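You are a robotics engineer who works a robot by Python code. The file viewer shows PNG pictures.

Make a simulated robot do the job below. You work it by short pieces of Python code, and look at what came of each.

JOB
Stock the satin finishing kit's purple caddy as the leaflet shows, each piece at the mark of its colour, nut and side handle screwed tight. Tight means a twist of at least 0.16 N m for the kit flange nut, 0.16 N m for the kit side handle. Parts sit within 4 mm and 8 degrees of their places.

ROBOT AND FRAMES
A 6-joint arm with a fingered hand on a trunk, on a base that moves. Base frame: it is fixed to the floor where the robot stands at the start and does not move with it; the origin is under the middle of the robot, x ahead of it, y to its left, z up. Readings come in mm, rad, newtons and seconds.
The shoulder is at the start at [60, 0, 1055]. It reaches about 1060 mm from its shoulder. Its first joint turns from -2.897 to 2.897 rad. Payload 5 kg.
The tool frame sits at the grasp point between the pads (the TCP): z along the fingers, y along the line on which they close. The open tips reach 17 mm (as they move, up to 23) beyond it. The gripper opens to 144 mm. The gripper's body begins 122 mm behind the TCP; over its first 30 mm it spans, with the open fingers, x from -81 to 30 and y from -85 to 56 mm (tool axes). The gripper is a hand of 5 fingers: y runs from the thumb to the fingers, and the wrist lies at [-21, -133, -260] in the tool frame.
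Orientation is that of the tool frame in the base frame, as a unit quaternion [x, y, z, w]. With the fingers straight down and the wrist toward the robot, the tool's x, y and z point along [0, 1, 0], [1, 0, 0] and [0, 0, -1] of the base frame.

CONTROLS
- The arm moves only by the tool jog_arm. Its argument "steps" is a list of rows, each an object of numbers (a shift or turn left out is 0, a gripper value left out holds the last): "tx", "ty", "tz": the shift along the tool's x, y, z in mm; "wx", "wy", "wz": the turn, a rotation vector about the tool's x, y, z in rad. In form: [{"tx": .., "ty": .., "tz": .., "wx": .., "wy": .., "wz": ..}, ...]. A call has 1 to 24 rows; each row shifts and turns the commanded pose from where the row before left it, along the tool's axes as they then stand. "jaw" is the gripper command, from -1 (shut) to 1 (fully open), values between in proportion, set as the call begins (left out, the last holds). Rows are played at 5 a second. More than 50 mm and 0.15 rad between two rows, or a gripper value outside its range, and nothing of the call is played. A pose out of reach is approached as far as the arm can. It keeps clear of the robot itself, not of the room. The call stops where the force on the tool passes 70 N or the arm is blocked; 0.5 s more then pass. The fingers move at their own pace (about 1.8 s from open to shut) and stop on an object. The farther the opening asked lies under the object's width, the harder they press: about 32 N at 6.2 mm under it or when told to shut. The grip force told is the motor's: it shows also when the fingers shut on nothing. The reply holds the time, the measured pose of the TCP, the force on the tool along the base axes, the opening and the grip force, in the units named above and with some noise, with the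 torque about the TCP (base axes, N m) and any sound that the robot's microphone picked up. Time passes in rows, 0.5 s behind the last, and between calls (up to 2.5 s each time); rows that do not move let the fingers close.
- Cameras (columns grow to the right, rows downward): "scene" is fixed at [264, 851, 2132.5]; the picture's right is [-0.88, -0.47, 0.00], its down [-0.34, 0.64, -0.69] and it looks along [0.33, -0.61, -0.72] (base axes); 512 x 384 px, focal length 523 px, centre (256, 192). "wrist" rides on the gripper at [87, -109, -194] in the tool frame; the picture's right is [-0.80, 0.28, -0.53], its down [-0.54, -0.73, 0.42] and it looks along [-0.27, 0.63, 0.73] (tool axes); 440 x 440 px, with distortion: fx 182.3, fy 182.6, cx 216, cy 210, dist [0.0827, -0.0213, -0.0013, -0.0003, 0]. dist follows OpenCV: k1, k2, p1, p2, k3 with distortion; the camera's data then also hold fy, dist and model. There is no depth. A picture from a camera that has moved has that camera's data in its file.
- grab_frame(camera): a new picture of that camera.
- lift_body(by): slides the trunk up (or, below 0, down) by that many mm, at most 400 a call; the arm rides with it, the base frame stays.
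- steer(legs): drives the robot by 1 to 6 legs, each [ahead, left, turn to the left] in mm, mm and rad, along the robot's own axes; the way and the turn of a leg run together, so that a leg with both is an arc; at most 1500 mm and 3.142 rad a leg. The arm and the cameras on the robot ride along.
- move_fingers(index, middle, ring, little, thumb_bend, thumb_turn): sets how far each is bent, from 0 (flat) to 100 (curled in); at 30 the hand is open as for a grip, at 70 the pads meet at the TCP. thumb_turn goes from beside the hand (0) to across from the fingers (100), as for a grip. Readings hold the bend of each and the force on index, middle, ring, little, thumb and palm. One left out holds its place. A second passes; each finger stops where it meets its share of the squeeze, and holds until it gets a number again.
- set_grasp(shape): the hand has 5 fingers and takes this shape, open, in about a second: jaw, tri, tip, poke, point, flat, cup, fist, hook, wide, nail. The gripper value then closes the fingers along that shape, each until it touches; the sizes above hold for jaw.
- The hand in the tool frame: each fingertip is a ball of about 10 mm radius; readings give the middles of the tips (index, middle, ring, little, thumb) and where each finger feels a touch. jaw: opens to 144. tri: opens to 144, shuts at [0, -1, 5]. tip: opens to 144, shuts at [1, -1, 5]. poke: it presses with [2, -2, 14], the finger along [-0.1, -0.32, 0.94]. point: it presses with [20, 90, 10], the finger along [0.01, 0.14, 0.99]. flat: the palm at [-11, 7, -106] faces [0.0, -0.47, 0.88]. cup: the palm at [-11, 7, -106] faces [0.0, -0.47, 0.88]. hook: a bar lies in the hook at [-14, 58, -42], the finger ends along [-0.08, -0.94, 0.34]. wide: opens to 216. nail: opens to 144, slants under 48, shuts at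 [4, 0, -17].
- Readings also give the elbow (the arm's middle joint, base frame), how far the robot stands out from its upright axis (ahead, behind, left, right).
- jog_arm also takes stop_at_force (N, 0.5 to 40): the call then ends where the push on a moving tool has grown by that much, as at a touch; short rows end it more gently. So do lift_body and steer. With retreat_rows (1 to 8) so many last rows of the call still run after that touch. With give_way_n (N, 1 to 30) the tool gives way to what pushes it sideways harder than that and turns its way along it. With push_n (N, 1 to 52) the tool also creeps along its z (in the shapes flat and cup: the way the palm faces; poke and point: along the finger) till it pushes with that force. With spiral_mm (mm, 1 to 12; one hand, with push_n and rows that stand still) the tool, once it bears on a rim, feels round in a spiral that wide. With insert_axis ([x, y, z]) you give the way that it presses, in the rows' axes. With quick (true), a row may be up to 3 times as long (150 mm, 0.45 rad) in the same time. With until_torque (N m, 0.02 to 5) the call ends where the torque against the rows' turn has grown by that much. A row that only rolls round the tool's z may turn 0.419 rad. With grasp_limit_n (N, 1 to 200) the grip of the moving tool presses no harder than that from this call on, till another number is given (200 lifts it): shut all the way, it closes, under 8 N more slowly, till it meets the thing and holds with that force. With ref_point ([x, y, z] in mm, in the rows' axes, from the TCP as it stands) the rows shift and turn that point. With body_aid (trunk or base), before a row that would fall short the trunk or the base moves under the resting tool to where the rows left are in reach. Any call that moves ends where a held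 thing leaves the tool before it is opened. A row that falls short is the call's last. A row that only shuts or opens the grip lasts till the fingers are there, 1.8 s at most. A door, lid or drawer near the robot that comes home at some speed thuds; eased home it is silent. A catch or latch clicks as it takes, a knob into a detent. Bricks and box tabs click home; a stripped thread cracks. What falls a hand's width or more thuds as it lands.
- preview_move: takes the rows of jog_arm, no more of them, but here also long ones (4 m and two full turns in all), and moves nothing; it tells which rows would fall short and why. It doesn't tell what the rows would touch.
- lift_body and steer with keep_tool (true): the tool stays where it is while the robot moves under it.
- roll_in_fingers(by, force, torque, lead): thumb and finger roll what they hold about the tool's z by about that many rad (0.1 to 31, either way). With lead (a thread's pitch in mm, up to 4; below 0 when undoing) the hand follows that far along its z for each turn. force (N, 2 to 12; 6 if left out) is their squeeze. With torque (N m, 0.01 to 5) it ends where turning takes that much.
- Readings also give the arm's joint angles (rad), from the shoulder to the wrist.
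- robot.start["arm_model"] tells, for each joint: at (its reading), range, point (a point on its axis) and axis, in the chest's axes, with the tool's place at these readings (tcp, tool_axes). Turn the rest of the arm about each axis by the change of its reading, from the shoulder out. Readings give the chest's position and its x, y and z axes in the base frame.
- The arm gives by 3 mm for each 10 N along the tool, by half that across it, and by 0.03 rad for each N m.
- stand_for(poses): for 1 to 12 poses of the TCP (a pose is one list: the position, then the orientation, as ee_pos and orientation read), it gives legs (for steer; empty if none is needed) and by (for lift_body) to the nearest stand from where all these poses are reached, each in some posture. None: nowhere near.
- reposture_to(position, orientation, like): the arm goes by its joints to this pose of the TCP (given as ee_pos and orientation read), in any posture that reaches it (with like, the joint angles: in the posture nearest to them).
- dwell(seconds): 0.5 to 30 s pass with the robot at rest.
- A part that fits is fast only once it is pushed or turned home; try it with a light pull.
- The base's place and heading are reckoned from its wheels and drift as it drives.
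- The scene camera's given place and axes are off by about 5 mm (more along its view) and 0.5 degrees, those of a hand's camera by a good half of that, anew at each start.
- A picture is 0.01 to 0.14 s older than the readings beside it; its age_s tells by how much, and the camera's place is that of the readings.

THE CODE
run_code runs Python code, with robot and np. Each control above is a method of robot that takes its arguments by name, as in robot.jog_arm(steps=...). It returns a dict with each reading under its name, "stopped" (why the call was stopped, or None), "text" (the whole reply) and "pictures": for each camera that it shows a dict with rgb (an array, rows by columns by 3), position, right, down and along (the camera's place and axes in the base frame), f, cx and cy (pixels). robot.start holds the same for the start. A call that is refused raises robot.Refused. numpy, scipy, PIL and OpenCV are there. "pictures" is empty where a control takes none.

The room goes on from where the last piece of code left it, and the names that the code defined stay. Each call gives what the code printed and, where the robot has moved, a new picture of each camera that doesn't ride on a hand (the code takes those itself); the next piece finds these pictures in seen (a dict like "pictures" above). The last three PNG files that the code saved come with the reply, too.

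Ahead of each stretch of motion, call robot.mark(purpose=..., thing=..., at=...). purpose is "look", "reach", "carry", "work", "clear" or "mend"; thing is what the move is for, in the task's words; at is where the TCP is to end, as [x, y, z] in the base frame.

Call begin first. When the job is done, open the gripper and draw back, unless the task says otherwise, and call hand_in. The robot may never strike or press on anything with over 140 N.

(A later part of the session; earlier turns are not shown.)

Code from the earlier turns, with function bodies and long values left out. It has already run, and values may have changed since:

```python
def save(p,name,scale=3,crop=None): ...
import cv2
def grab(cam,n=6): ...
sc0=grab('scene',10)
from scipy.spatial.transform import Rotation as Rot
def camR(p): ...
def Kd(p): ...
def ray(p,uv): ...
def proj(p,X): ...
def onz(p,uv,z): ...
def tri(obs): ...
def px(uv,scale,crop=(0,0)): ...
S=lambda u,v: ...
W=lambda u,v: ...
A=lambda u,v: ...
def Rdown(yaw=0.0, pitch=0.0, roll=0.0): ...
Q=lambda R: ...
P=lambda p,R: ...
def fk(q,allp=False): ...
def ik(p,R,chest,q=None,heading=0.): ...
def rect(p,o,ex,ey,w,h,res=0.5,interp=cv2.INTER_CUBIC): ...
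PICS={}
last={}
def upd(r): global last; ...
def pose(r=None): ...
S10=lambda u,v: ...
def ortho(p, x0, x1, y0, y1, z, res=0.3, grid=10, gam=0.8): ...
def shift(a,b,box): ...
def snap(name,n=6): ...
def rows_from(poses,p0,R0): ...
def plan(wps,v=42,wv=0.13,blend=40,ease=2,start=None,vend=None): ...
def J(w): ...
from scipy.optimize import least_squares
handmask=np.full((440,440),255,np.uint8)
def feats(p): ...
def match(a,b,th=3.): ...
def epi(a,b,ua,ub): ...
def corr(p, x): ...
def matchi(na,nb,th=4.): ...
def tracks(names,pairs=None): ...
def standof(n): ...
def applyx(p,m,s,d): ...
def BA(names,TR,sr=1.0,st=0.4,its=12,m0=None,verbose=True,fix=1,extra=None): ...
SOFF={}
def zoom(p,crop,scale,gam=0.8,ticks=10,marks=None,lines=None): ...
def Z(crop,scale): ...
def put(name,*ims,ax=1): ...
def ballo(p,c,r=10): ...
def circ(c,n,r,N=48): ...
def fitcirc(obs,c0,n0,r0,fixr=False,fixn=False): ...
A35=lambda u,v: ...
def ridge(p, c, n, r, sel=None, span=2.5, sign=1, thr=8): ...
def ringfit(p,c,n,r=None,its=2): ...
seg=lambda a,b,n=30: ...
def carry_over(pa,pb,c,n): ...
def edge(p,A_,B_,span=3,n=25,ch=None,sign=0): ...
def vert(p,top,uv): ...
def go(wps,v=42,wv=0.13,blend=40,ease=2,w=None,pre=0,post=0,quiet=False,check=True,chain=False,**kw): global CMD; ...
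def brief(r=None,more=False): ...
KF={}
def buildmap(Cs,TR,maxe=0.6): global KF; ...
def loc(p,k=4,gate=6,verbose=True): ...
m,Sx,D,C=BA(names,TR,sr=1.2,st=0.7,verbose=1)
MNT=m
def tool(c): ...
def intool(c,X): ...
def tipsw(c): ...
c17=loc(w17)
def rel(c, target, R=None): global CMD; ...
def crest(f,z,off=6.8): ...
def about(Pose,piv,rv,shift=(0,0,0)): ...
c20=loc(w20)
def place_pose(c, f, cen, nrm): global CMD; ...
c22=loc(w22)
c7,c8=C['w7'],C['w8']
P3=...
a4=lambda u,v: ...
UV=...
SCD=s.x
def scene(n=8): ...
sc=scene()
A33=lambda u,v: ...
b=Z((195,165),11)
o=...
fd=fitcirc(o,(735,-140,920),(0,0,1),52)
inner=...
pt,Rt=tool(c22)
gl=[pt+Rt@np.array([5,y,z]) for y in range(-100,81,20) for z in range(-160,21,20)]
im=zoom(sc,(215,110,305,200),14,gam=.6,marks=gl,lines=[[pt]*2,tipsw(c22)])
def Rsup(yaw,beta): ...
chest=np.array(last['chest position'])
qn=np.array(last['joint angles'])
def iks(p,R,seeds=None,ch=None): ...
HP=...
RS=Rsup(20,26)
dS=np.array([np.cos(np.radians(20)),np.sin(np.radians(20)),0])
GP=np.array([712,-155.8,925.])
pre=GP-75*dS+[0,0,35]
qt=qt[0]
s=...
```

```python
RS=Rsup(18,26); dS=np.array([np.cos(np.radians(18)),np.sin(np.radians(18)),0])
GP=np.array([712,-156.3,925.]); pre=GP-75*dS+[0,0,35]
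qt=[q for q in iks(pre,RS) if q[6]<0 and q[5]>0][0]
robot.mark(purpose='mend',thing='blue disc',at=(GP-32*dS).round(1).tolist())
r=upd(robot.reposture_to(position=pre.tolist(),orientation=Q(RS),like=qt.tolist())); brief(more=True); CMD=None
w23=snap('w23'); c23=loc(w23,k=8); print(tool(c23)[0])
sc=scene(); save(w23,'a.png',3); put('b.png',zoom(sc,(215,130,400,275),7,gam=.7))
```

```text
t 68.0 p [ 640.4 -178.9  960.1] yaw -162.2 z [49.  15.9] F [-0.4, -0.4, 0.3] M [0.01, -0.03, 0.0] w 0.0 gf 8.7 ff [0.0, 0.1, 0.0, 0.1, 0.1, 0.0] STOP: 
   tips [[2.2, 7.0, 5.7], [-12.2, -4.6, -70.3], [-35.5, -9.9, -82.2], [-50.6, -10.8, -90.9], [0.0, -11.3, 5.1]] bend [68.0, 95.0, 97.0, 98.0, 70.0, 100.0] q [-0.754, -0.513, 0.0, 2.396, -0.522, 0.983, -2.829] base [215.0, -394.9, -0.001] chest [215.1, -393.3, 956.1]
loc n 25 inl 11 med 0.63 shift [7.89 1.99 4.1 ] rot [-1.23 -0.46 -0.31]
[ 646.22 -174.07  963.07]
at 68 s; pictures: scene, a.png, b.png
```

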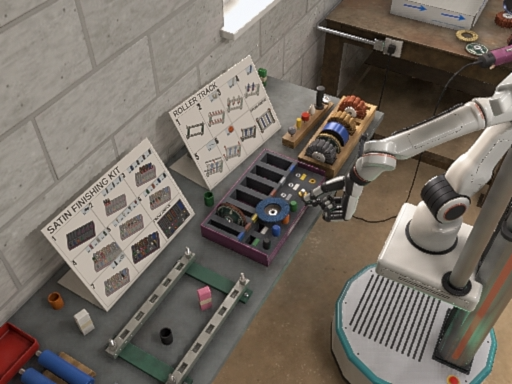

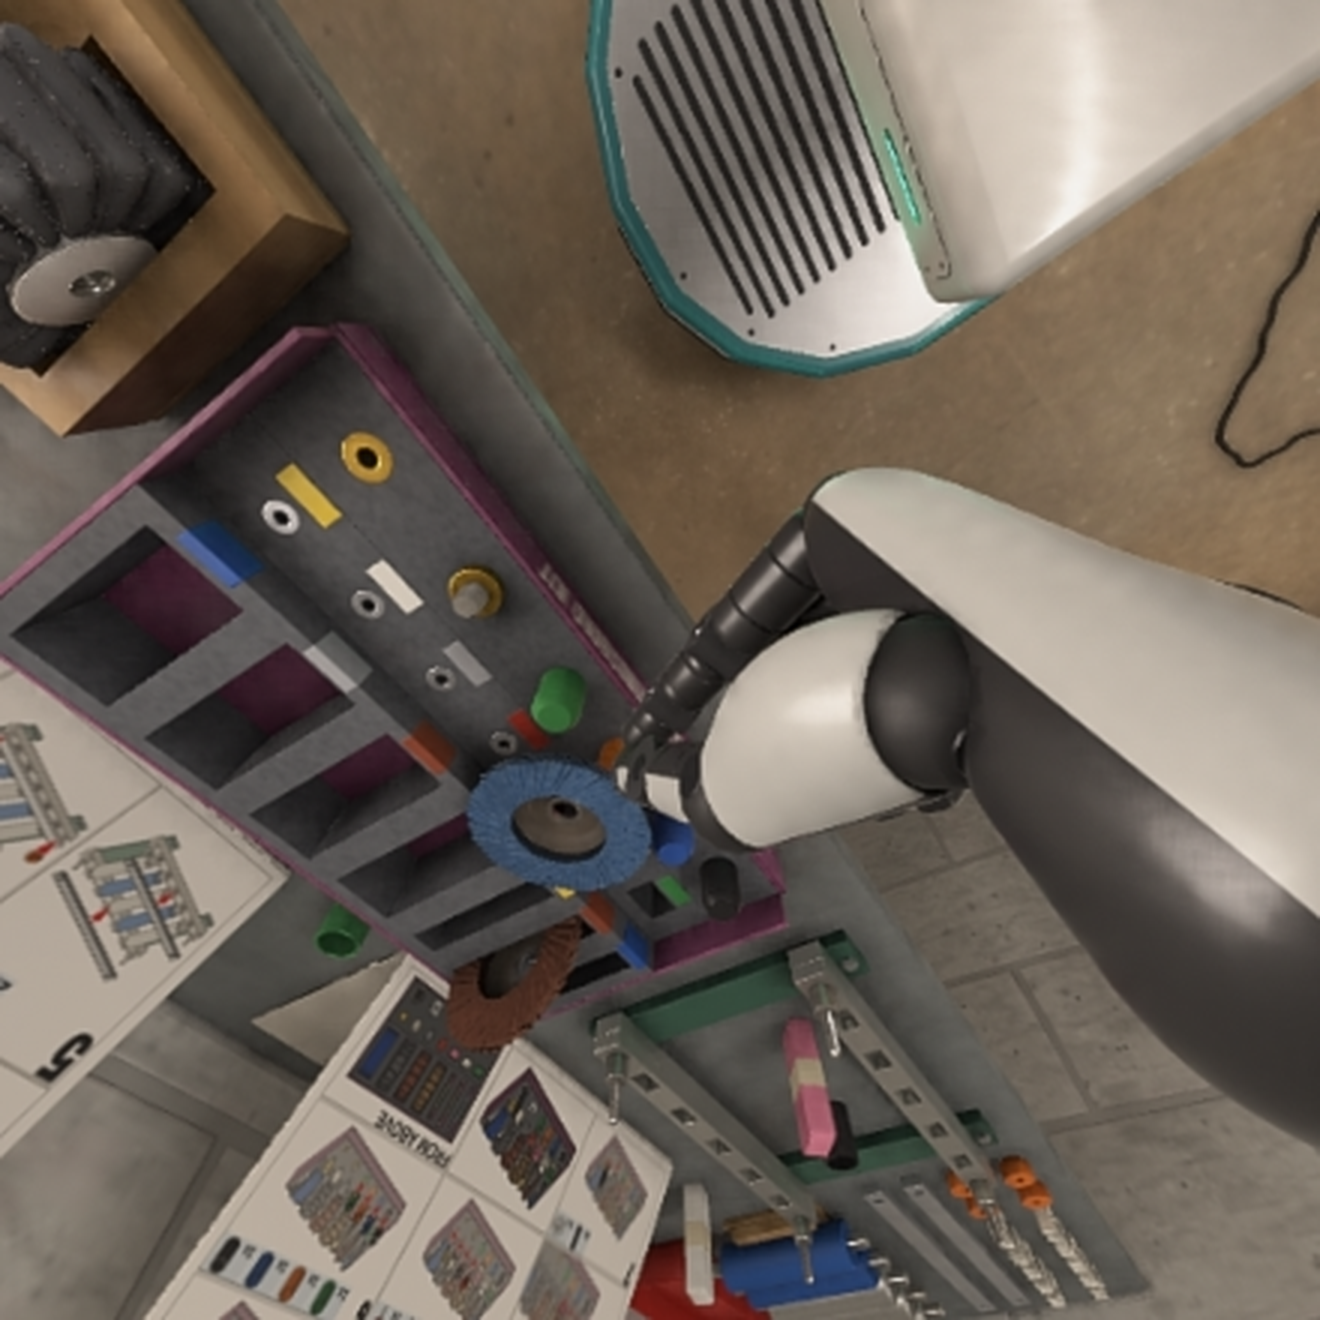

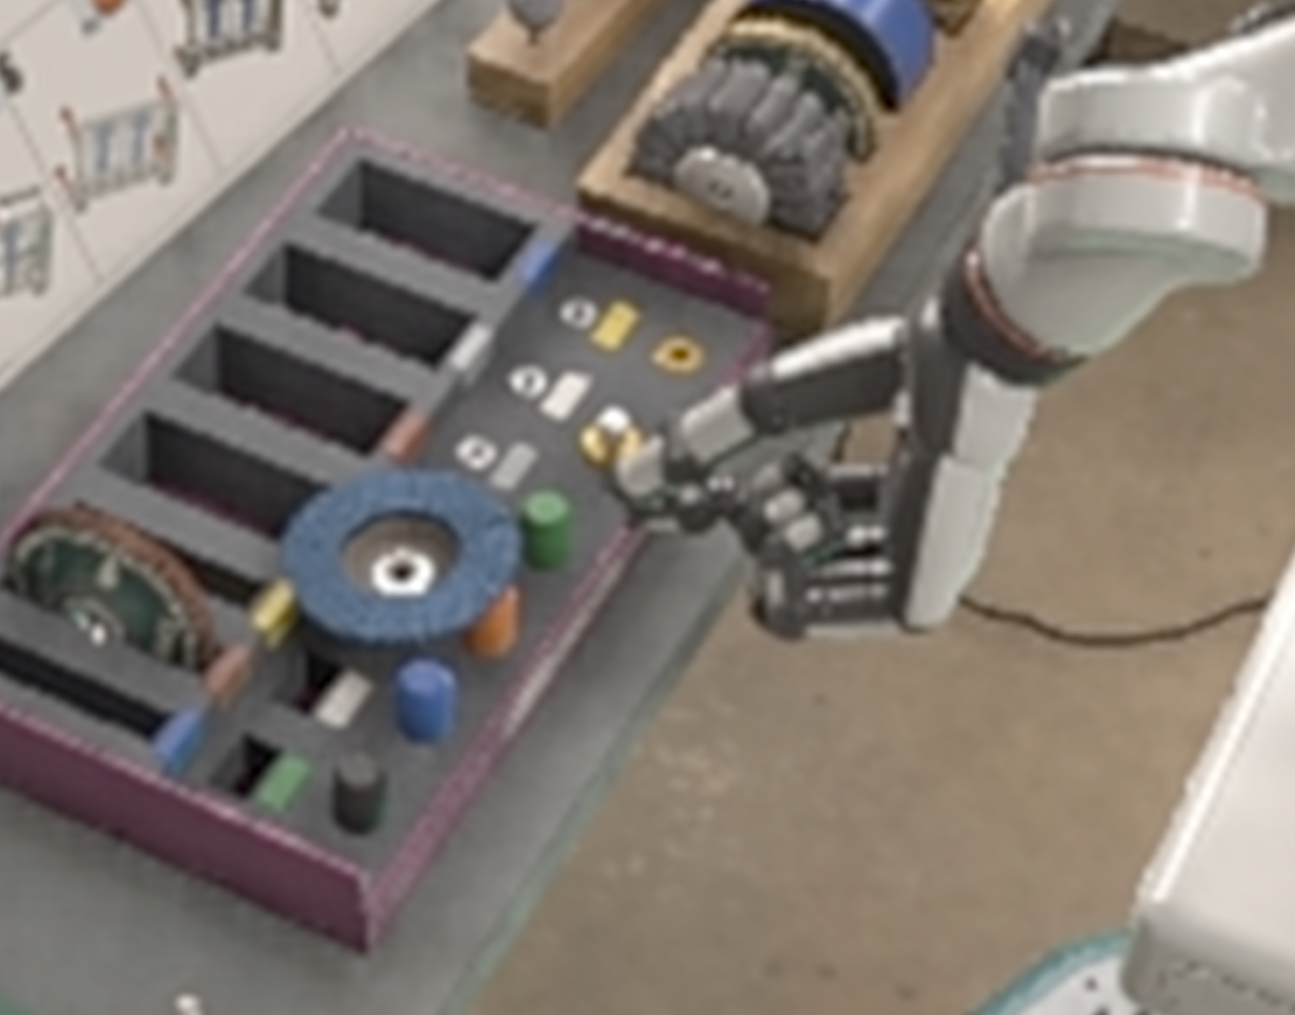

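```python
def patch(c,X,half,res=0.4,ex=(0,-1,0),ey=(-1,0,0)):
    ex=np.array(ex,float);ey=np.array(ey,float)
    return rect(c,np.array(X)-half*ex-half*ey,ex,ey,2*half+res/2,2*half+res/2,res).astype(np.float32)
LM={}
for k,X in {'hr':(751.7,-177.4),'hg':(750.2,-231.5),'hw':(748.4,-284.7),'hy':(747.2,-338.6),'hh':(693,-336.5),'mr':(734,-178),'mg':(732.5,-232),'mw':(731,-285),'my':(729,-339),'mp':(735.5,-125),'mw2':(737,-73),'mg2':(738.5,-21)}.items():
    ref=C['w8'] if k in('mg2',) else C['w7']; X=np.r_[X,887.4]; half=10 if k[0]=='h' else 16
    if k=='hh': half=14
    LM[k]=dict(X=X,half=half,T=patch(ref,X,half),ref='w8' if k in('mg2',) else 'w7')
def findlm(c,search=10,thr=0.85,keys=None):
    o={}
    for k,l in LM.items():
        if keys and k not in keys: continue
        u=proj(c,l['X'])
        if (l['X']-c['position'])@c['along']<60 or u.min()<10 or u.max()>430: continue
        I=patch(c,l['X'],l['half']+search); T=l['T']
        # blur the sharper one is skipped; NCC on all channels
        R=cv2.matchTemplate(I,T,cv2.TM_CCOEFF_NORMED); _,mx,_,(i,j)=cv2.minMaxLoc(R)
        if mx<thr or not(0<i<R.shape[1]-1 and 0<j<R.shape[0]-1): continue
        sub=lambda a,b,c_:0.5*(a-c_)/(a-2*b+c_)
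        du=(i+sub(*R[j,i-1:i+2]))*0.4-search; dv=(j+sub(*R[j-1:j+2,i]))*0.4-search
        o[k]=(proj(c,l['X']+[-dv,-du,0]),np.array([-dv,-du]),mx)
    return o
c23=corr(w23,MNT)
for n,c in [('w23',c23),('w22',c22),('w8',C['w8']),('w12',C['w12'])]:
    print(n,{k:(v[1].round(1).tolist(),round(v[2],2)) for k,v in findlm(c).items()})
put('a.png',ortho(C['w7'],660,790,-390,30,887.4,0.3),ortho(c23,660,790,-390,30,887.4,0.3),ortho(c22,660,790,-390,30,887.4,0.3),ax=0)
```

```text
w23 {}
w22 {'hg': ([0.10000000149011612, 0.5], 0.98), 'hw': ([0.0, 0.6000000238418579], 0.97), 'hy': ([0.10000000149011612, 0.6000000238418579], 0.94), 'hh': ([-0.10000000149011612, 0.699999988079071], 0.86), 'mg': ([0.10000000149011612, 0.30000001192092896], 0.98), 'mw': ([-0.0, 0.20000000298023224], 0.99), 'my': ([0.10000000149011612, 0.4000000059604645], 0.98), 'mw2': ([-0.0, 0.20000000298023224], 0.97), 'mg2': ([-0.20000000298023224, 0.10000000149011612], 0.99)}
w8 {'hr': ([0.4000000059604645, 0.30000001192092896], 0.96), 'hg': ([0.20000000298023224, 0.30000001192092896], 0.96), 'hw': ([0.4000000059604645, 0.4000000059604645], 0.97), 'hy': ([0.30000001192092896, 0.5], 0.97), 'mr': ([0.4000000059604645, 0.10000000149011612], 0.98), 'mg': ([0.30000001192092896, 0.10000000149011612], 0.98), 'mw': ([0.4000000059604645, 0.10000000149011612], 0.99), 'my': ([0.4000000059604645, 0.10000000149011612], 0.99), 'mp': ([0.20000000298023224, -0.20000000298023224], 0.99), 'mw2': ([0.20000000298023224, -0.4000000059604645], 0.99), 'mg2': ([0.0, 0.0], 1.0)}
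w12 {'hr': ([0.30000001192092896, 0.5], 0.95), 'hg': ([0.20000000298023224, 0.699999988079071], 0.96), 'hw': ([0.4000000059604645, 0.6000000238418579], 0.97), 'hy': ([0.30000001192092896, 0.8999999761581421], 0.96), 'mr': ([0.4000000059604645, 0.4000000059604645], 0.96), 'mg': ([0.30000001192092896, 0.4000000059604645], 0.98), 'mw': ([0.4000000059604645, 0.4000000059604645], 0.99), 'my': ([0.6000000238418579, 0.4000000059604645], 0.87), 'mp': ([0.30000001192092896, -0.10000000149011612], 0.99), 'mw2': ([0.30000001192092896, -0.20000000298023224], 0.99), 'mg2': ([0.0, -0.10000000149011612], 1.0)}
at 68 s; pictures: a.png
```

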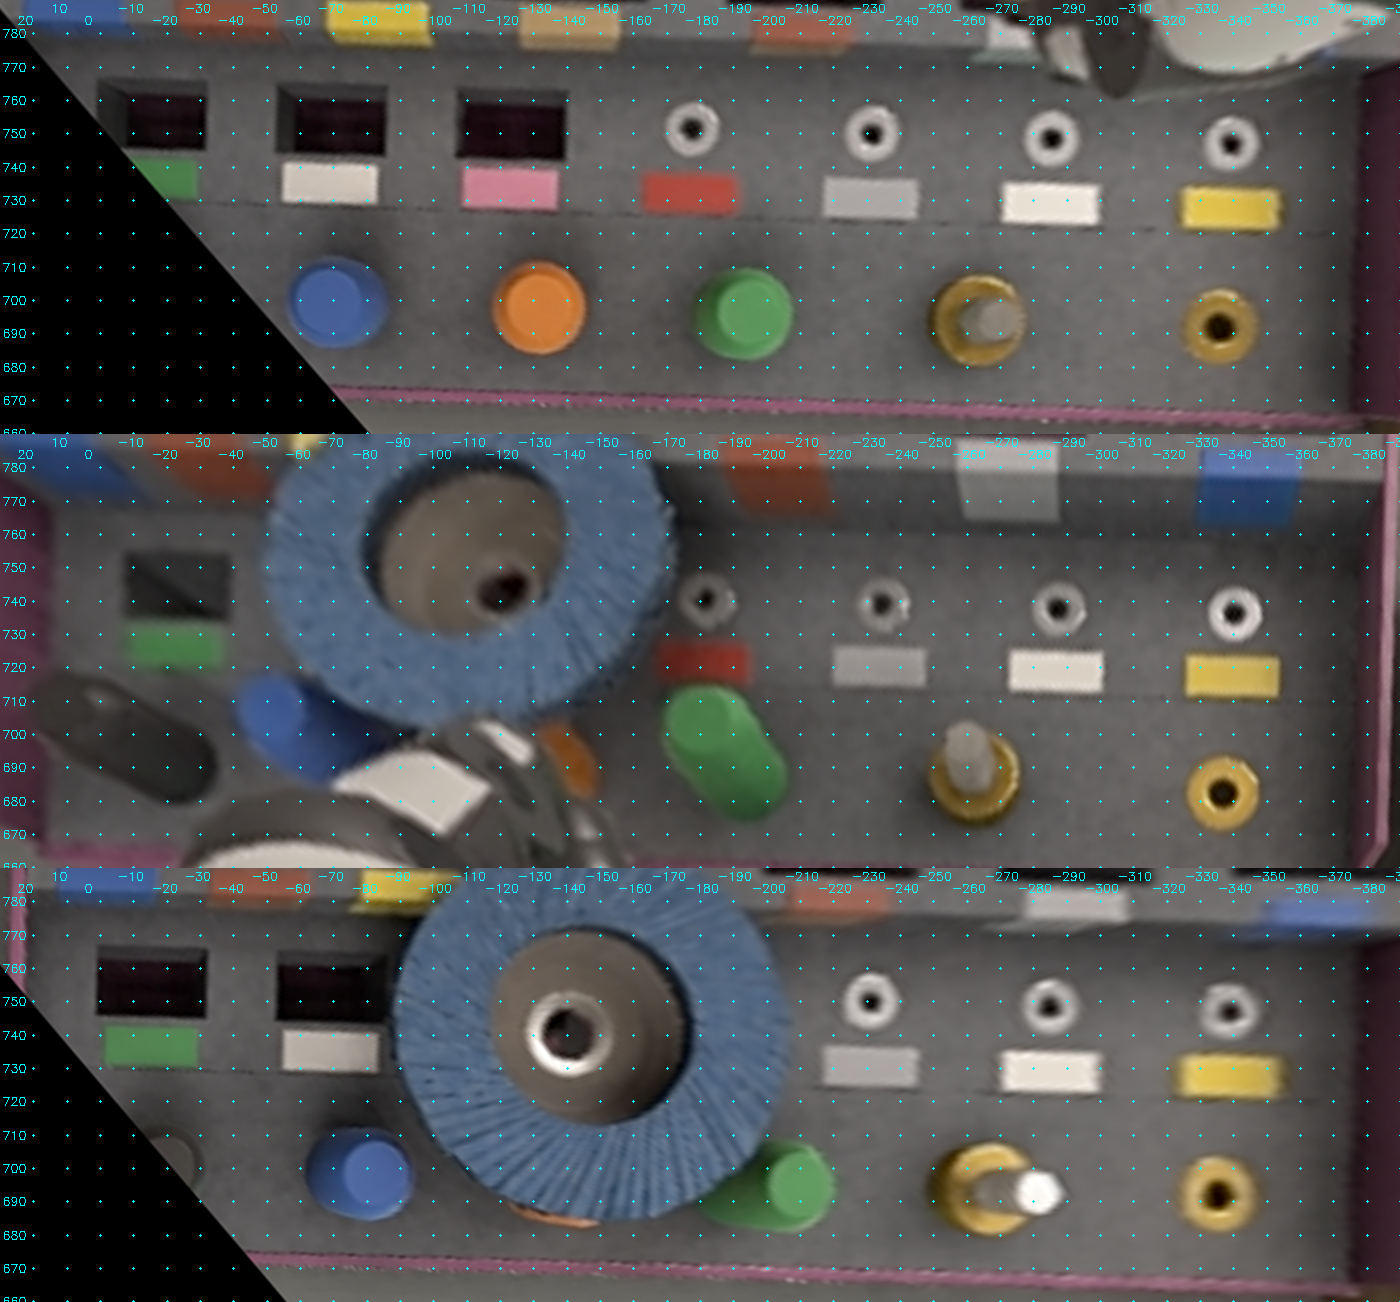

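```python
allX=np.vstack([v[1] for v in KF.values()])
def fitplane(o,ex,ey,w,h):
    ex=np.array(ex,float);ey=np.array(ey,float);ex/=np.linalg.norm(ex);ey-=ex*(ey@ex);ey/=np.linalg.norm(ey);n=np.cross(ex,ey)
    L_=(allX-o)@np.c_[ex,ey,n];k=(L_[:,0]>5)&(L_[:,0]<w)&(L_[:,1]>5)&(L_[:,1]<h)&(np.abs(L_[:,2])<15);L_=L_[k]
    s=least_squares(lambda x:L_[:,2]-x[0]-x[1]*L_[:,0]-x[2]*L_[:,1],np.zeros(3),loss='cauchy',f_scale=.7);x=s.x
    print('plane',k.sum(),x,np.median(np.abs(s.fun)))
    ex=ex+x[1]*n;ex/=np.linalg.norm(ex);ey=ey+x[2]*n;ey-=ex*(ey@ex);ey/=np.linalg.norm(ey)
    return np.array(o)+x[0]*n,ex,ey
PL1=fitplane(np.array([1145,368,1118.9]),(-.04,-1,0),(-148.5,7.3,-260.4),420,300)
PL2=fitplane(P3['rollT'],P3['rollTR']-P3['rollT'],(-148,24,-260),420,300)
def addlm(name,PLn,refs,step=45,half=18):
    o,ex,ey=PLn
    for u in np.arange(30,400,step):
        for v in np.arange(30,285,step):
            X=o+u*ex+v*ey; best=None
            for rn in refs:
                c=C[rn]; U=proj(c,[X+a*half*ex+b*half*ey for a in(-1,1) for b in(-1,1)])
                if U.min()<3 or U.max()>436 or any(handmask[int(b),int(a)]==0 for a,b in U): continue
                ar=cv2.contourArea(U[[0,1,3,2]].astype(np.float32))
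                if best is None or ar>best[0]: best=(ar,rn)
            if best is None: continue
            T=patch(C[best[1]],X,half,ex=ex,ey=ey); g=T.mean(2); gx,gy=np.gradient(cv2.GaussianBlur(g,(0,0),2))
            ev=np.linalg.eigvalsh([[np.mean(gx*gx),np.mean(gx*gy)],[np.mean(gx*gy),np.mean(gy*gy)]])[0]
            if ev>1.5: LM['%s_%d_%d'%(name,u,v)]=dict(X=X,half=half,T=T,ref=best[1],ex=ex,ey=ey)
addlm('s',PL1,['w7','w8','w12']); addlm('r',PL2,['w7','w4','w1','w13'])
print(len(LM))
def findlm(c,search=10,thr=0.85,keys=None):
    o={}
    for k,l in LM.items():
        if keys and k not in keys: continue
        u=proj(c,l['X']); ex=np.array(l.get('ex',(0,-1,0)),float);ey=np.array(l.get('ey',(-1,0,0)),float)
        d=l['X']-c['position']
        if d@c['along']<0.5*np.linalg.norm(d) or u.min()<12 or u.max()>428: continue
        I=patch(c,l['X'],l['half']+search,ex=ex,ey=ey); T=l['T']
        if k[1:2]=='_': I=cv2.GaussianBlur(I,(0,0),2);T=cv2.GaussianBlur(T,(0,0),2)
        R=cv2.matchTemplate(I,T,cv2.TM_CCOEFF_NORMED); _,mx,_,(i,j)=cv2.minMaxLoc(R)
        if mx<thr or not(0<i<R.shape[1]-1 and 0<j<R.shape[0]-1): continue
        sub=lambda a,b,c_:0.5*(a-c_)/(a-2*b+c_)
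        du=(i+sub(*R[j,i-1:i+2]))*0.4-search; dv=(j+sub(*R[j-1:j+2,i]))*0.4-search
        o[k]=(proj(c,l['X']+du*ex+dv*ey),np.array([du,dv]),mx)
    return o
Call=dict(C); Call.update(w23=c23,w22=c22,w20=c20,w17=c17)
FL={n:findlm(c,search=20 if n=='w23' else 8,thr=.88) for n,c in Call.items() if n!='w0'}
print({n:len(v) for n,v in FL.items()})
TL=[[(n,tuple(FL[n][k][0])) for n in FL if k in FL[n]] for k in LM]; TL=[t for t in TL if len(t)>1]
names=list(Call); 
for n in names:
    if n in('w23',): feats(PICS[n])
TR=tracks([n for n in names if n!='w23'])
def BA2(*a,**k): return BA(*a,**k)
import inspect
m0=MNT.copy()
# start from a mount that fits the turned view
f=lambda d:np.r_[np.concatenate([proj(corr(w23,MNT+d),LM[k]['X'])-v[0] for k,v in FL['w23'].items()])]
s=least_squares(f,np.zeros(6),loss='cauchy',f_scale=.5); print(s.x,np.median(np.abs(s.fun)),corr(w23,MNT+s.x)['position']-c23['position'])
```

```text
plane 1765 [ 2.28 -0.   -0.01] 0.5981590221013806
plane 1807 [-0.79  0.   -0.  ] 0.5524581867047323
86
{'w1': 31, 'w2': 19, 'w3b': 19, 'w4': 14, 'w5': 7, 'w7': 42, 'w8': 50, 'w9': 44, 'w10': 44, 'w12': 42, 'w13': 17, 'w14': 17, 'w23': 27, 'w22': 33, 'w20': 17, 'w17': 18}
[-3.14  0.49 -0.83 -5.43  6.03 -1.16] 0.05464752091995706 [7.13 0.88 3.94]
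at 68 s; pictures: none, as the robot has not moved
```

```python
m,Sx,D,Cn=BA(names,TR+TL*3,sr=1.3,st=0.8,verbose=2,m0=MNT+s.x*0.55,its=14)
```

```text
pts 2639 med res 0.085 mount [ 6.19 -3.62 -4.35 -3.83  3.42  2.65] +- [0.74 0.72 0.74 0.8  0.51 1.69] stands {0: array([-0.36, -1.36, -4.29]), 1: array([0., 0., 0.])}
   w0 [-0.08  0.02 -0.04  0.04 -0.03 -0.05] 271 0.17
   w1 [-0.24  0.23  0.45 -0.4   0.02 -0.3 ] 552 0.1
   w2 [ 1.57  2.26  0.24 -0.02 -0.54 -0.06] 497 0.1
   w3b [-0.07  0.71  1.36 -0.07  0.25 -1.34] 497 0.11
   w4 [ 0.16 -0.32 -0.47  0.26  0.22 -0.19] 541 0.09
   w5 [-0.52 -0.52  0.91 -0.28  0.26  0.47] 388 0.08
   w7 [ 1.35  0.06 -0.03  0.1   0.45 -0.18] 705 0.07
   w8 [-0.12 -0.62  0.22 -0.07  1.31 -1.01] 967 0.08
   w9 [-0.31 -0.27 -0.39  0.59  1.09 -0.07] 871 0.07
   w10 [-1.    0.68 -0.09 -0.71 -1.13  0.99] 901 0.08
   w12 [-0.3  -0.15 -1.35 -0.82 -0.58  0.47] 839 0.07
   w13 [-0.65 -1.75 -0.38 -0.1  -0.52  1.83] 470 0.08
   w14 [ 1.57 -0.17 -0.09  0.25 -0.37 -0.28] 459 0.09
   w23 [-0.87  0.36 -0.07 -0.19 -0.03  0.1 ] 81 0.04
   w22 [ 1.52 -1.08 -0.39  0.86 -0.45  0.7 ] 648 0.09
   w20 [-0.05  0.17 -0.08  0.28  0.67 -0.68] 424 0.1
   w17 [-1.74  0.28  0.05  0.01 -0.4  -0.24] 488 0.1
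at 68 s; pictures: none, as the robot has not moved
```

```python
ks=[n for n in C if n in Cn and n!='w0']
dsh=np.array([Cn[n]['position']-C[n]['position'] for n in ks]); print(dsh.mean(0),dsh.std(0))
C=Cn; MNT=m; SOFF.update(Sx); buildmap(C,TR)
dl=[]
for k in list(LM):
    o=[(C[n],FL[n][k][0]) for n in FL if k in FL[n]]
    vs=np.array([ray(*a) for a in o]) if o else None
    if len(o)<2 or (vs@vs.T).min()>0.98: del LM[k]; continue
    X,e=tri(o)
    if max(e)>0.8: print('bad',k,max(e)); del LM[k]; continue
    dl.append(X-LM[k]['X']); LM[k]['X']=X
    if k[1]!='_': print(k,X,max(e))
print(len(LM),np.median(dl,0)); SH=np.median(dl,0)
tt=[];rr_=[]
for n in C:
    if n in('w0','w1'): continue
    pe,Re=PICS[n]['ee'];tt.append(Re.T@(C[n]['position']-pe));rr_.append(Rot.from_matrix(Re.T@camR(C[n])).as_rotvec())
TC=np.median(tt,0); RTC=Rot.from_rotvec(np.median(rr_,0)).as_matrix(); print(TC,np.std(tt,0))
for k in P3: P3[k]=P3[k]+SH
s=least_squares(lambda d:np.r_[np.concatenate([proj(corr(sc0,d),P3[k])-UV[k] for k in UV]),d*0.4/np.array([9,9,9,6,6,10])],np.zeros(6),loss='soft_l1',f_scale=.5); SCD=s.x; print(SCD)
sc=scene(); c22=C['w22'];c23=C['w23']; b=Z((195,165),11)
o=[(c22,[A33(*u) for u in [(430,877),(490,900),(521,980),(490,1080),(420,1150),(355,1169),(290,1130),(262,1050),(290,955),(360,895)]]),(sc,[b(*u) for u in [(660,485),(720,385),(850,348),(985,380),(1040,470)]]),(c23,[A(*u) for u in [(468,820),(500,868),(580,890),(640,865),(652,830)]])]
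fd=fitcirc(o,(738,-130,915),(0,0,1),52); print(fd)
inner=fitcirc([(c22,[A33(*u) for u in [(425,937),(465,960),(472,1000),(440,1062),(390,1084),(350,1050),(348,1005),(380,955)]]),(c23,[A(*u) for u in [(512,820),(530,850),(570,861),(605,838),(590,806),(548,796)]])],(738,-130,915),(0,0,1),27); print(inner)
print('peg tops',tri([(C['w7'],A35(412,1165)),(C['w8'],A35(848,1485)),(c23,A(552,712)),(c22,A33(462,1165))]))
put('a.png',zoom(c23,(140,220,250,310),12,gam=.7,lines=[circ(*fd[:3]),circ(*inner[:3])]+[ballo(c23,t,8) for t in tipsw(c23)]))
```

```text
[-1.84  0.41 -5.04] [0.13 0.1  0.17]
hr [ 749.94 -177.4   881.68] 0.0
hg [ 748.35 -231.49  881.78] 0.1
hw [ 746.66 -284.82  881.77] 0.1
hy [ 745.45 -338.62  881.94] 0.1
mr [ 732.2  -177.99  881.85] 0.0
mg [ 730.67 -231.91  882.11] 0.1
mw [ 729.22 -284.83  882.3 ] 0.1
my [ 727.29 -338.95  882.14] 0.2
mp [ 733.64 -124.99  882.21] 0.0
mw2 [735.09 -72.98 882.28] 0.2
mg2 [736.35 -20.77 882.35] 0.1
bad r_255_255 0.9
63 [-1.78  0.19 -5.4 ]
[  89.7  -111.42 -188.32] [1.05 0.56 0.57]
[ 1.35 -3.19  4.66  2.7   2.24 -2.99]
(array([ 738.27, -129.43,  917.28]), array([0.1 , 0.02, 0.99]), np.float64(52.340845754759776), np.float64(1.4979047532993688))
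(array([ 737.88, -130.49,  916.4 ]), array([ 0.1 , -0.01,  1.  ]), np.float64(26.742828808084905), np.float64(0.6427661054480605))
peg tops (array([ 694.25, -190.82,  908.35]), [0.7, 1.8, 0.7, 0.9])
at 68 s; pictures: a.png
```

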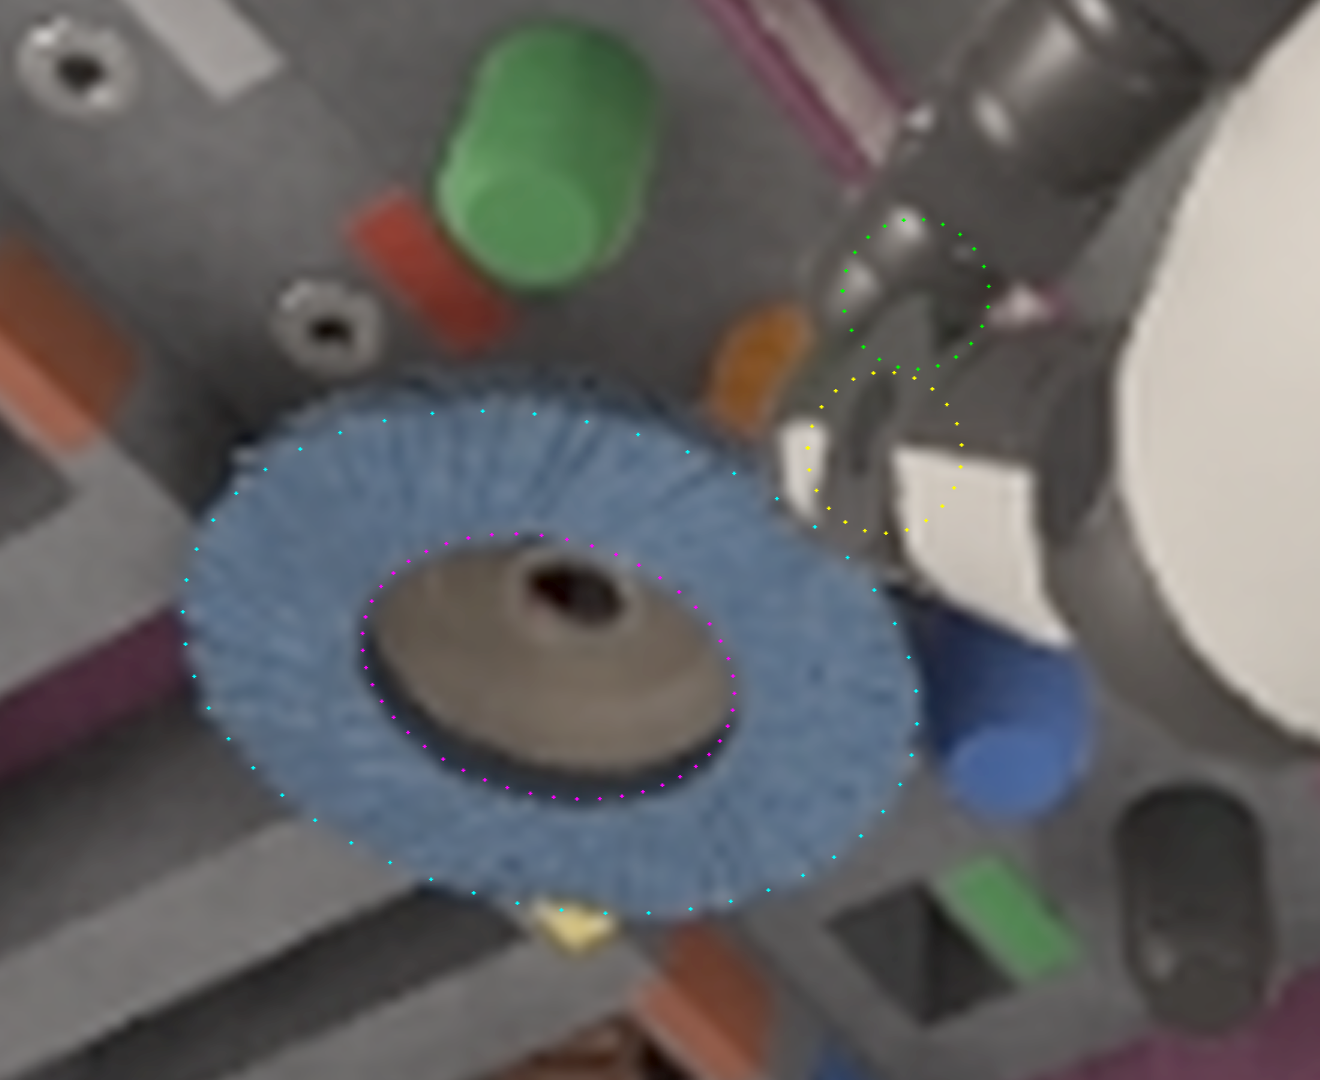

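```python
ZL,ZU,ZF,ZB,ZR=882.0,903.1,857.9,853.5,898.1
def loc(p,k=4,gate=6,verbose=True,search=7,c0=None):
    if c0 is None: c0=applyx(p,MNT,SOFF.get(p.get('stand',1),np.zeros(3)),np.zeros(6))
    kp,de=feats(p)
    near=sorted(KF,key=lambda n:np.linalg.norm(KF[n][2]['position']-c0['position'])+300*np.linalg.norm(camR(KF[n][2])-camR(c0)))[:k]
    U=[];X=[];used=set()
    for n in near:
        d,x,_=KF[n]
        if len(d)<5: continue
        for a,b in cv2.BFMatcher().knnMatch(de,d,k=2):
            if a.distance<0.75*b.distance and a.queryIdx not in used and np.linalg.norm(proj(c0,x[a.trainIdx])-kp[a.queryIdx])<gate:
                used.add(a.queryIdx);U.append(kp[a.queryIdx]);X.append(x[a.trainIdx])
    ns=len(U); fl=findlm(c0,search=search,thr=.88)
    for kk,v in fl.items():
        for _ in range(3 if kk[1]=='_' else 10): U.append(v[0]);X.append(LM[kk]['X'])
    U=np.array(U);X=np.array(X);d=np.zeros(6)
    if len(U)<8:
        print('loc: few',len(U)); return c0
    for fs in (2,.6,.25):
        s=least_squares(lambda d:np.r_[(proj(corr(c0,d),X)-U).ravel(),d*0.15/np.array([2,2,2,1.2,1.2,1.2])*(1 if gate<=6 else .1)],d,loss='cauchy',f_scale=fs);d=s.x
    c=corr(c0,d); e=np.linalg.norm(proj(c,X)-U,axis=1)
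    if verbose: print('loc sift',ns,'lm',len(fl),'caddy',sum(k[1]!='_' for k in fl),'med',np.median(e).round(2),'shift',c['position']-c0['position'],'rot',d[:3],'TOOL',tool(c)[0])
    return c
GP=np.array([710,-156.5,918.3])
T=rel(c23,GP-34*dS,RS)
robot.mark(purpose='mend',thing='blue disc',at=GP.tolist())
r=go([(T[0]-12*dS+[0,0,3],T[1]),T],v=20,blend=10,w=20,chain=True,ease=1); brief(more=True)
w24=snap('w24'); c24=loc(w24); print(tipsw(c24))
sc=scene()
put('a.png',zoom(c24,(150,190,280,310),8,gam=.7,lines=[circ(*fd[:3])]+[ballo(c24,t,8) for t in tipsw(c24)]),zoom(sc,(250,175,340,255),9,gam=.7))
```

```text
t 69.4 p [ 680.2 -171.1  918.5] yaw -161.9 z [49.  15.7] F [-0.5, -0.7, 0.7] M [-0.02, -0.02, -0.03] w 18.0 gf 0.1 ff [0.1, 0.0, 0.1, 0.0, 0.1, 0.0] STOP: 
t 69.4 p [ 680.2 -171.1  918.5] yaw -161.9 z [49.  15.7] F [-0.5, -0.7, 0.7] M [-0.02, -0.02, -0.03] w 18.0 gf 0.1 ff [0.1, 0.0, 0.1, 0.0, 0.1, 0.0] STOP: 
   tips [[1.4, 20.1, 6.0], [-11.5, -5.2, -67.1], [-34.6, -10.5, -78.8], [-52.8, -11.7, -87.4], [-0.6, -21.3, 4.2]] bend [64.0, 93.0, 95.0, 96.0, 65.0, 100.0] q [-0.688, -0.354, 0.0, 2.388, -0.471, 0.792, -2.803] base [215.0, -394.9, -0.001] chest [215.3, -393.1, 956.1]
loc sift 10 lm 24 caddy 8 med 0.07 shift [-0.56  0.97 -0.15] rot [-0.11  2.59 -0.97] TOOL [ 677.77 -167.18  917.6 ]
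[[ 674.91 -169.57  896.91]
 [ 690.08 -162.56  934.88]]
at 70 s; pictures: scene, a.png
```

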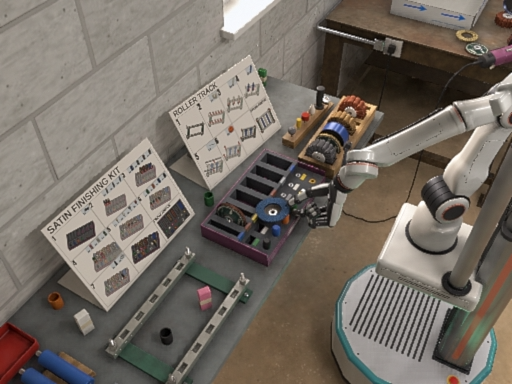

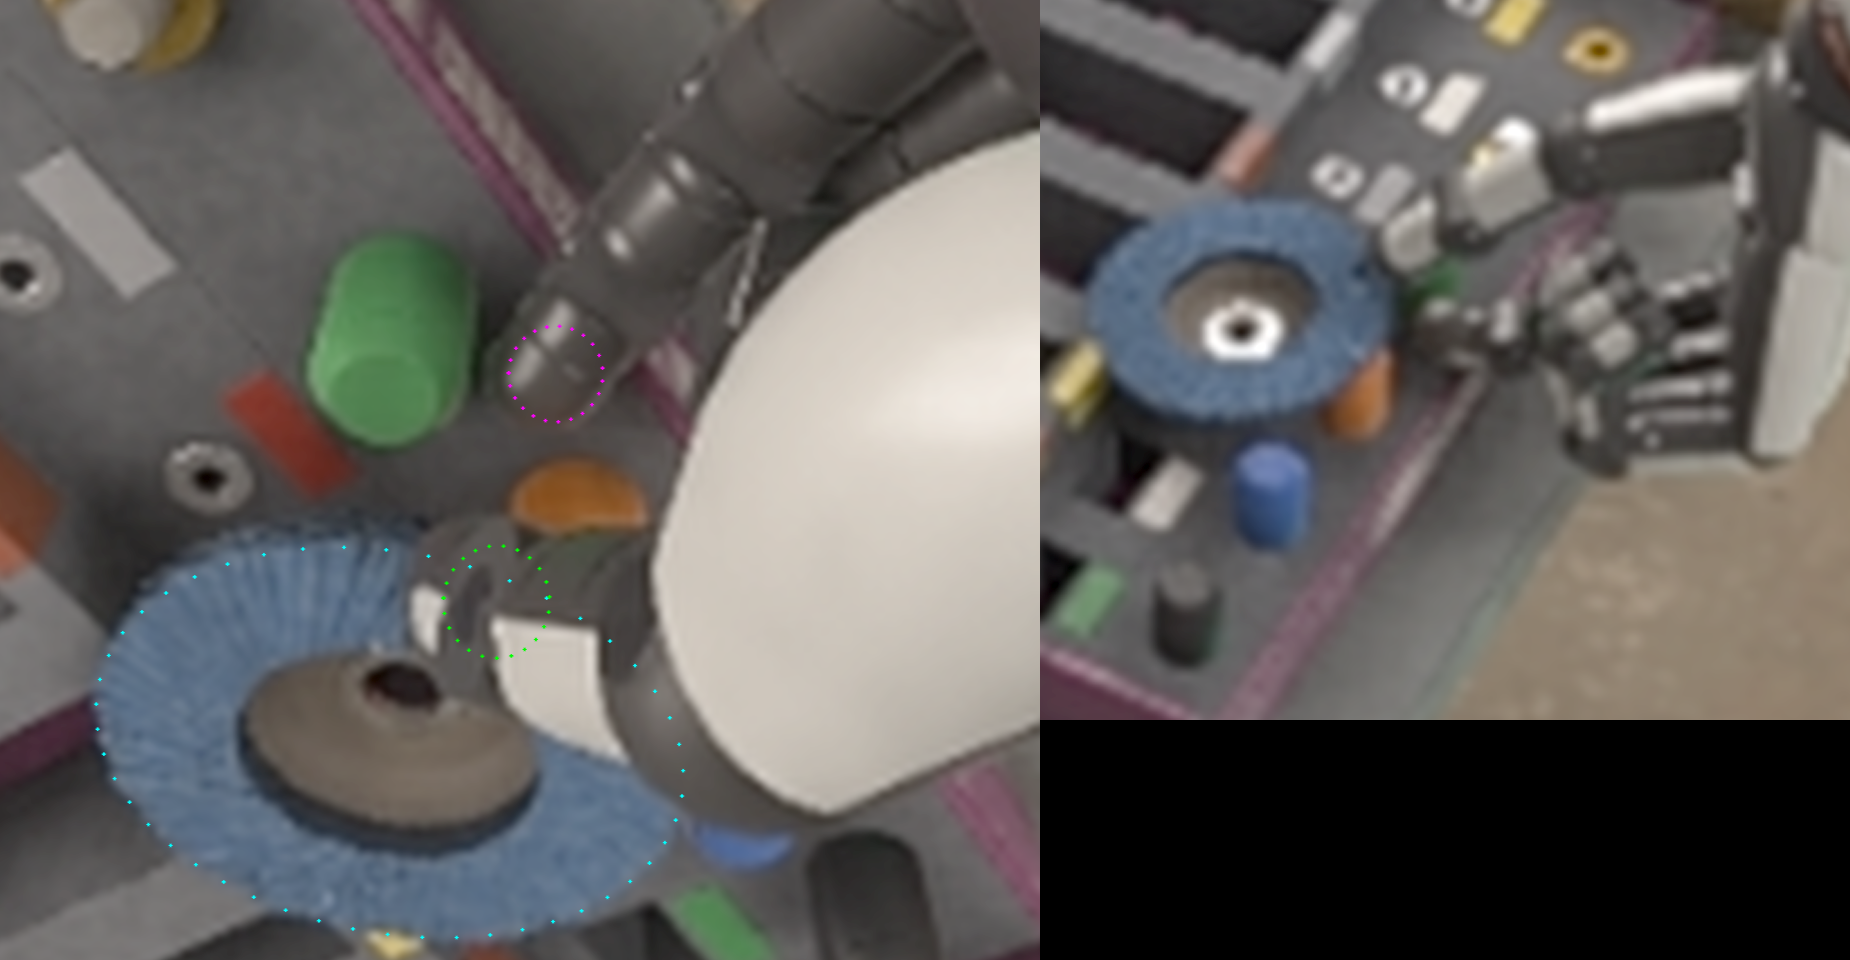

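```python
GP=np.array([710,-156.5,919.])
r=go([rel(c24,GP,RS)],v=8,chain=True,ease=0,stop_at_force=2.5)
w25=snap('w25'); c25=loc(w25); print(tipsw(c25))
sc=scene()
put('a.png',zoom(c25,(150,190,280,310),8,gam=.7,lines=[circ(*fd[:3])]+[ballo(c25,t,8) for t in tipsw(c25)]),zoom(sc,(250,175,340,255),9,gam=.7))
```

```text
t 71.4 p [ 710.7 -160.4  920.2] yaw -162.5 z [49.  15.9] F [-1.7, 1.1, 0.9] M [0.02, 0.02, -0.06] w 18.0 gf 0.0 ff [2.0, 0.0, 0.0, 0.1, 0.1, 0.0] STOP: 
    {'touch': [[8.8, 33.1, -20.0], None, None, None, None]}
loc sift 12 lm 25 caddy 7 med 0.06 shift [-0.37  0.25 -1.95] rot [-1.07  4.25  1.3 ] TOOL [ 709.76 -156.37  919.3 ]
[[ 706.47 -157.49  898.61]
 [ 722.11 -151.78  936.56]]
at 71 s; pictures: scene, a.png
```

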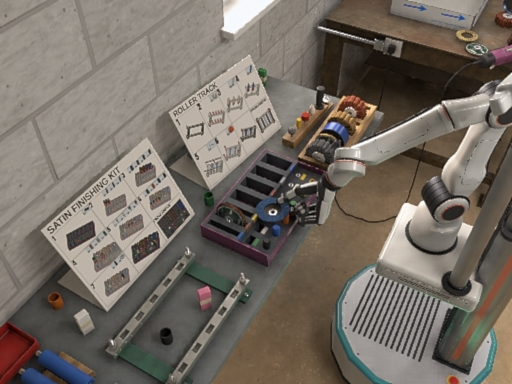

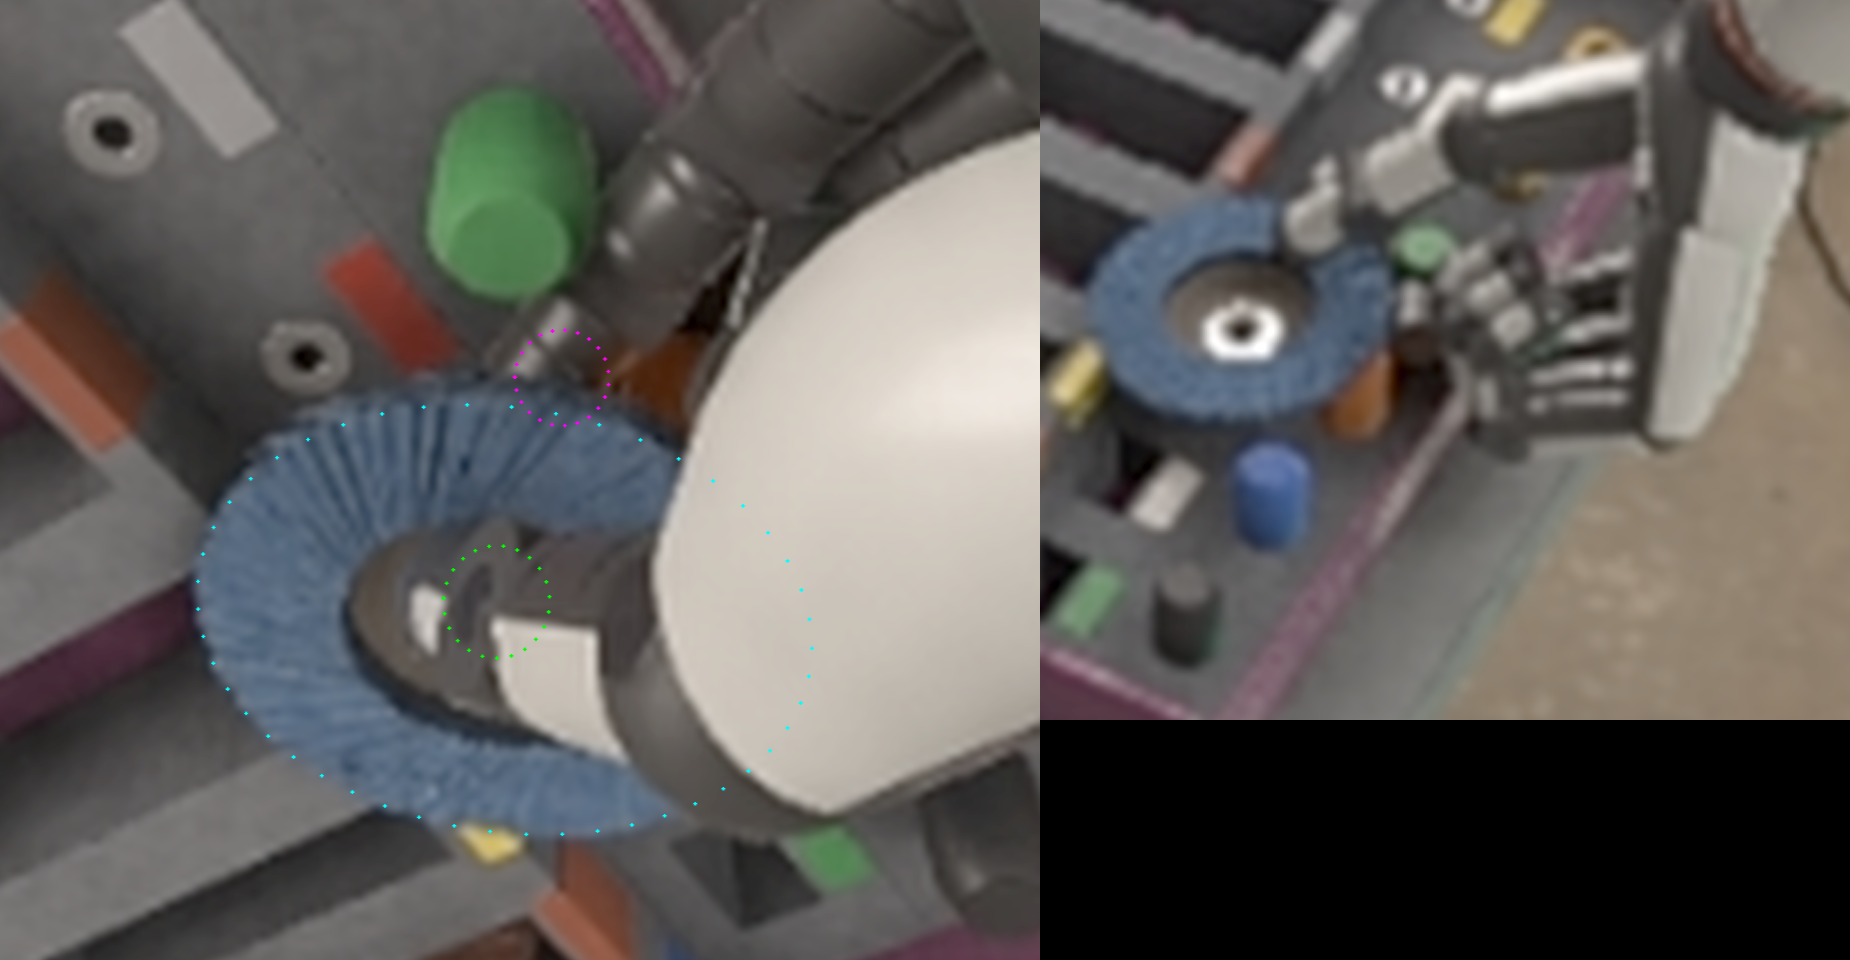

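```python
r=go([(CMD[0]+[-0.5,3,0],CMD[1])],v=5,chain=True,ease=0,w=0,post=3,grasp_limit_n=20); brief(more=True)
w26=snap('w26'); c26=loc(w26)
sc=scene()
put('a.png',zoom(c26,(150,190,280,310),8,gam=.7,lines=[circ(*fd[:3])]),zoom(sc,(250,175,340,255),9,gam=.7))
```

```text
t 72.6 p [ 712.1 -156.8  920.8] yaw -162.2 z [49.1 16. ] F [-0.4, 1.0, 0.1] M [0.04, -0.06, -0.04] w 6.1 gf 13.0 ff [10.6, 0.0, 0.0, 0.0, 10.9, 0.0] STOP: 
    {'mean force': [-0.02, 0.36, 0.34], 'touch': [[2.5, 6.0, 4.4], None, None, None, [-0.1, -6.3, 6.9]]}
t 72.6 p [ 712.1 -156.8  920.8] yaw -162.2 z [49.1 16. ] F [-0.4, 1.0, 0.1] M [0.04, -0.06, -0.04] w 6.1 gf 13.0 ff [10.6, 0.0, 0.0, 0.0, 10.9, 0.0] STOP: 
    {'mean force': [-0.02, 0.36, 0.34], 'touch': [[2.5, 6.0, 4.4], None, None, None, [-0.1, -6.3, 6.9]]}
   tips [[2.7, 11.8, 5.8], [-11.6, -4.5, -73.8], [-34.8, -9.9, -84.2], [-50.8, -11.6, -94.0], [-0.1, -13.4, 4.2]] bend [68.0, 96.0, 98.0, 99.0, 68.0, 100.0] q [-0.658, -0.255, 0.0, 2.3, -0.45, 0.766, -2.833] base [215.0, -394.9, -0.001] chest [215.3, -393.1, 956.1]
loc sift 23 lm 25 caddy 7 med 0.07 shift [ 0.    0.36 -0.53] rot [1.04 2.62 0.89] TOOL [ 709.97 -153.26  920.1 ]
at 73 s; pictures: scene, a.png
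```

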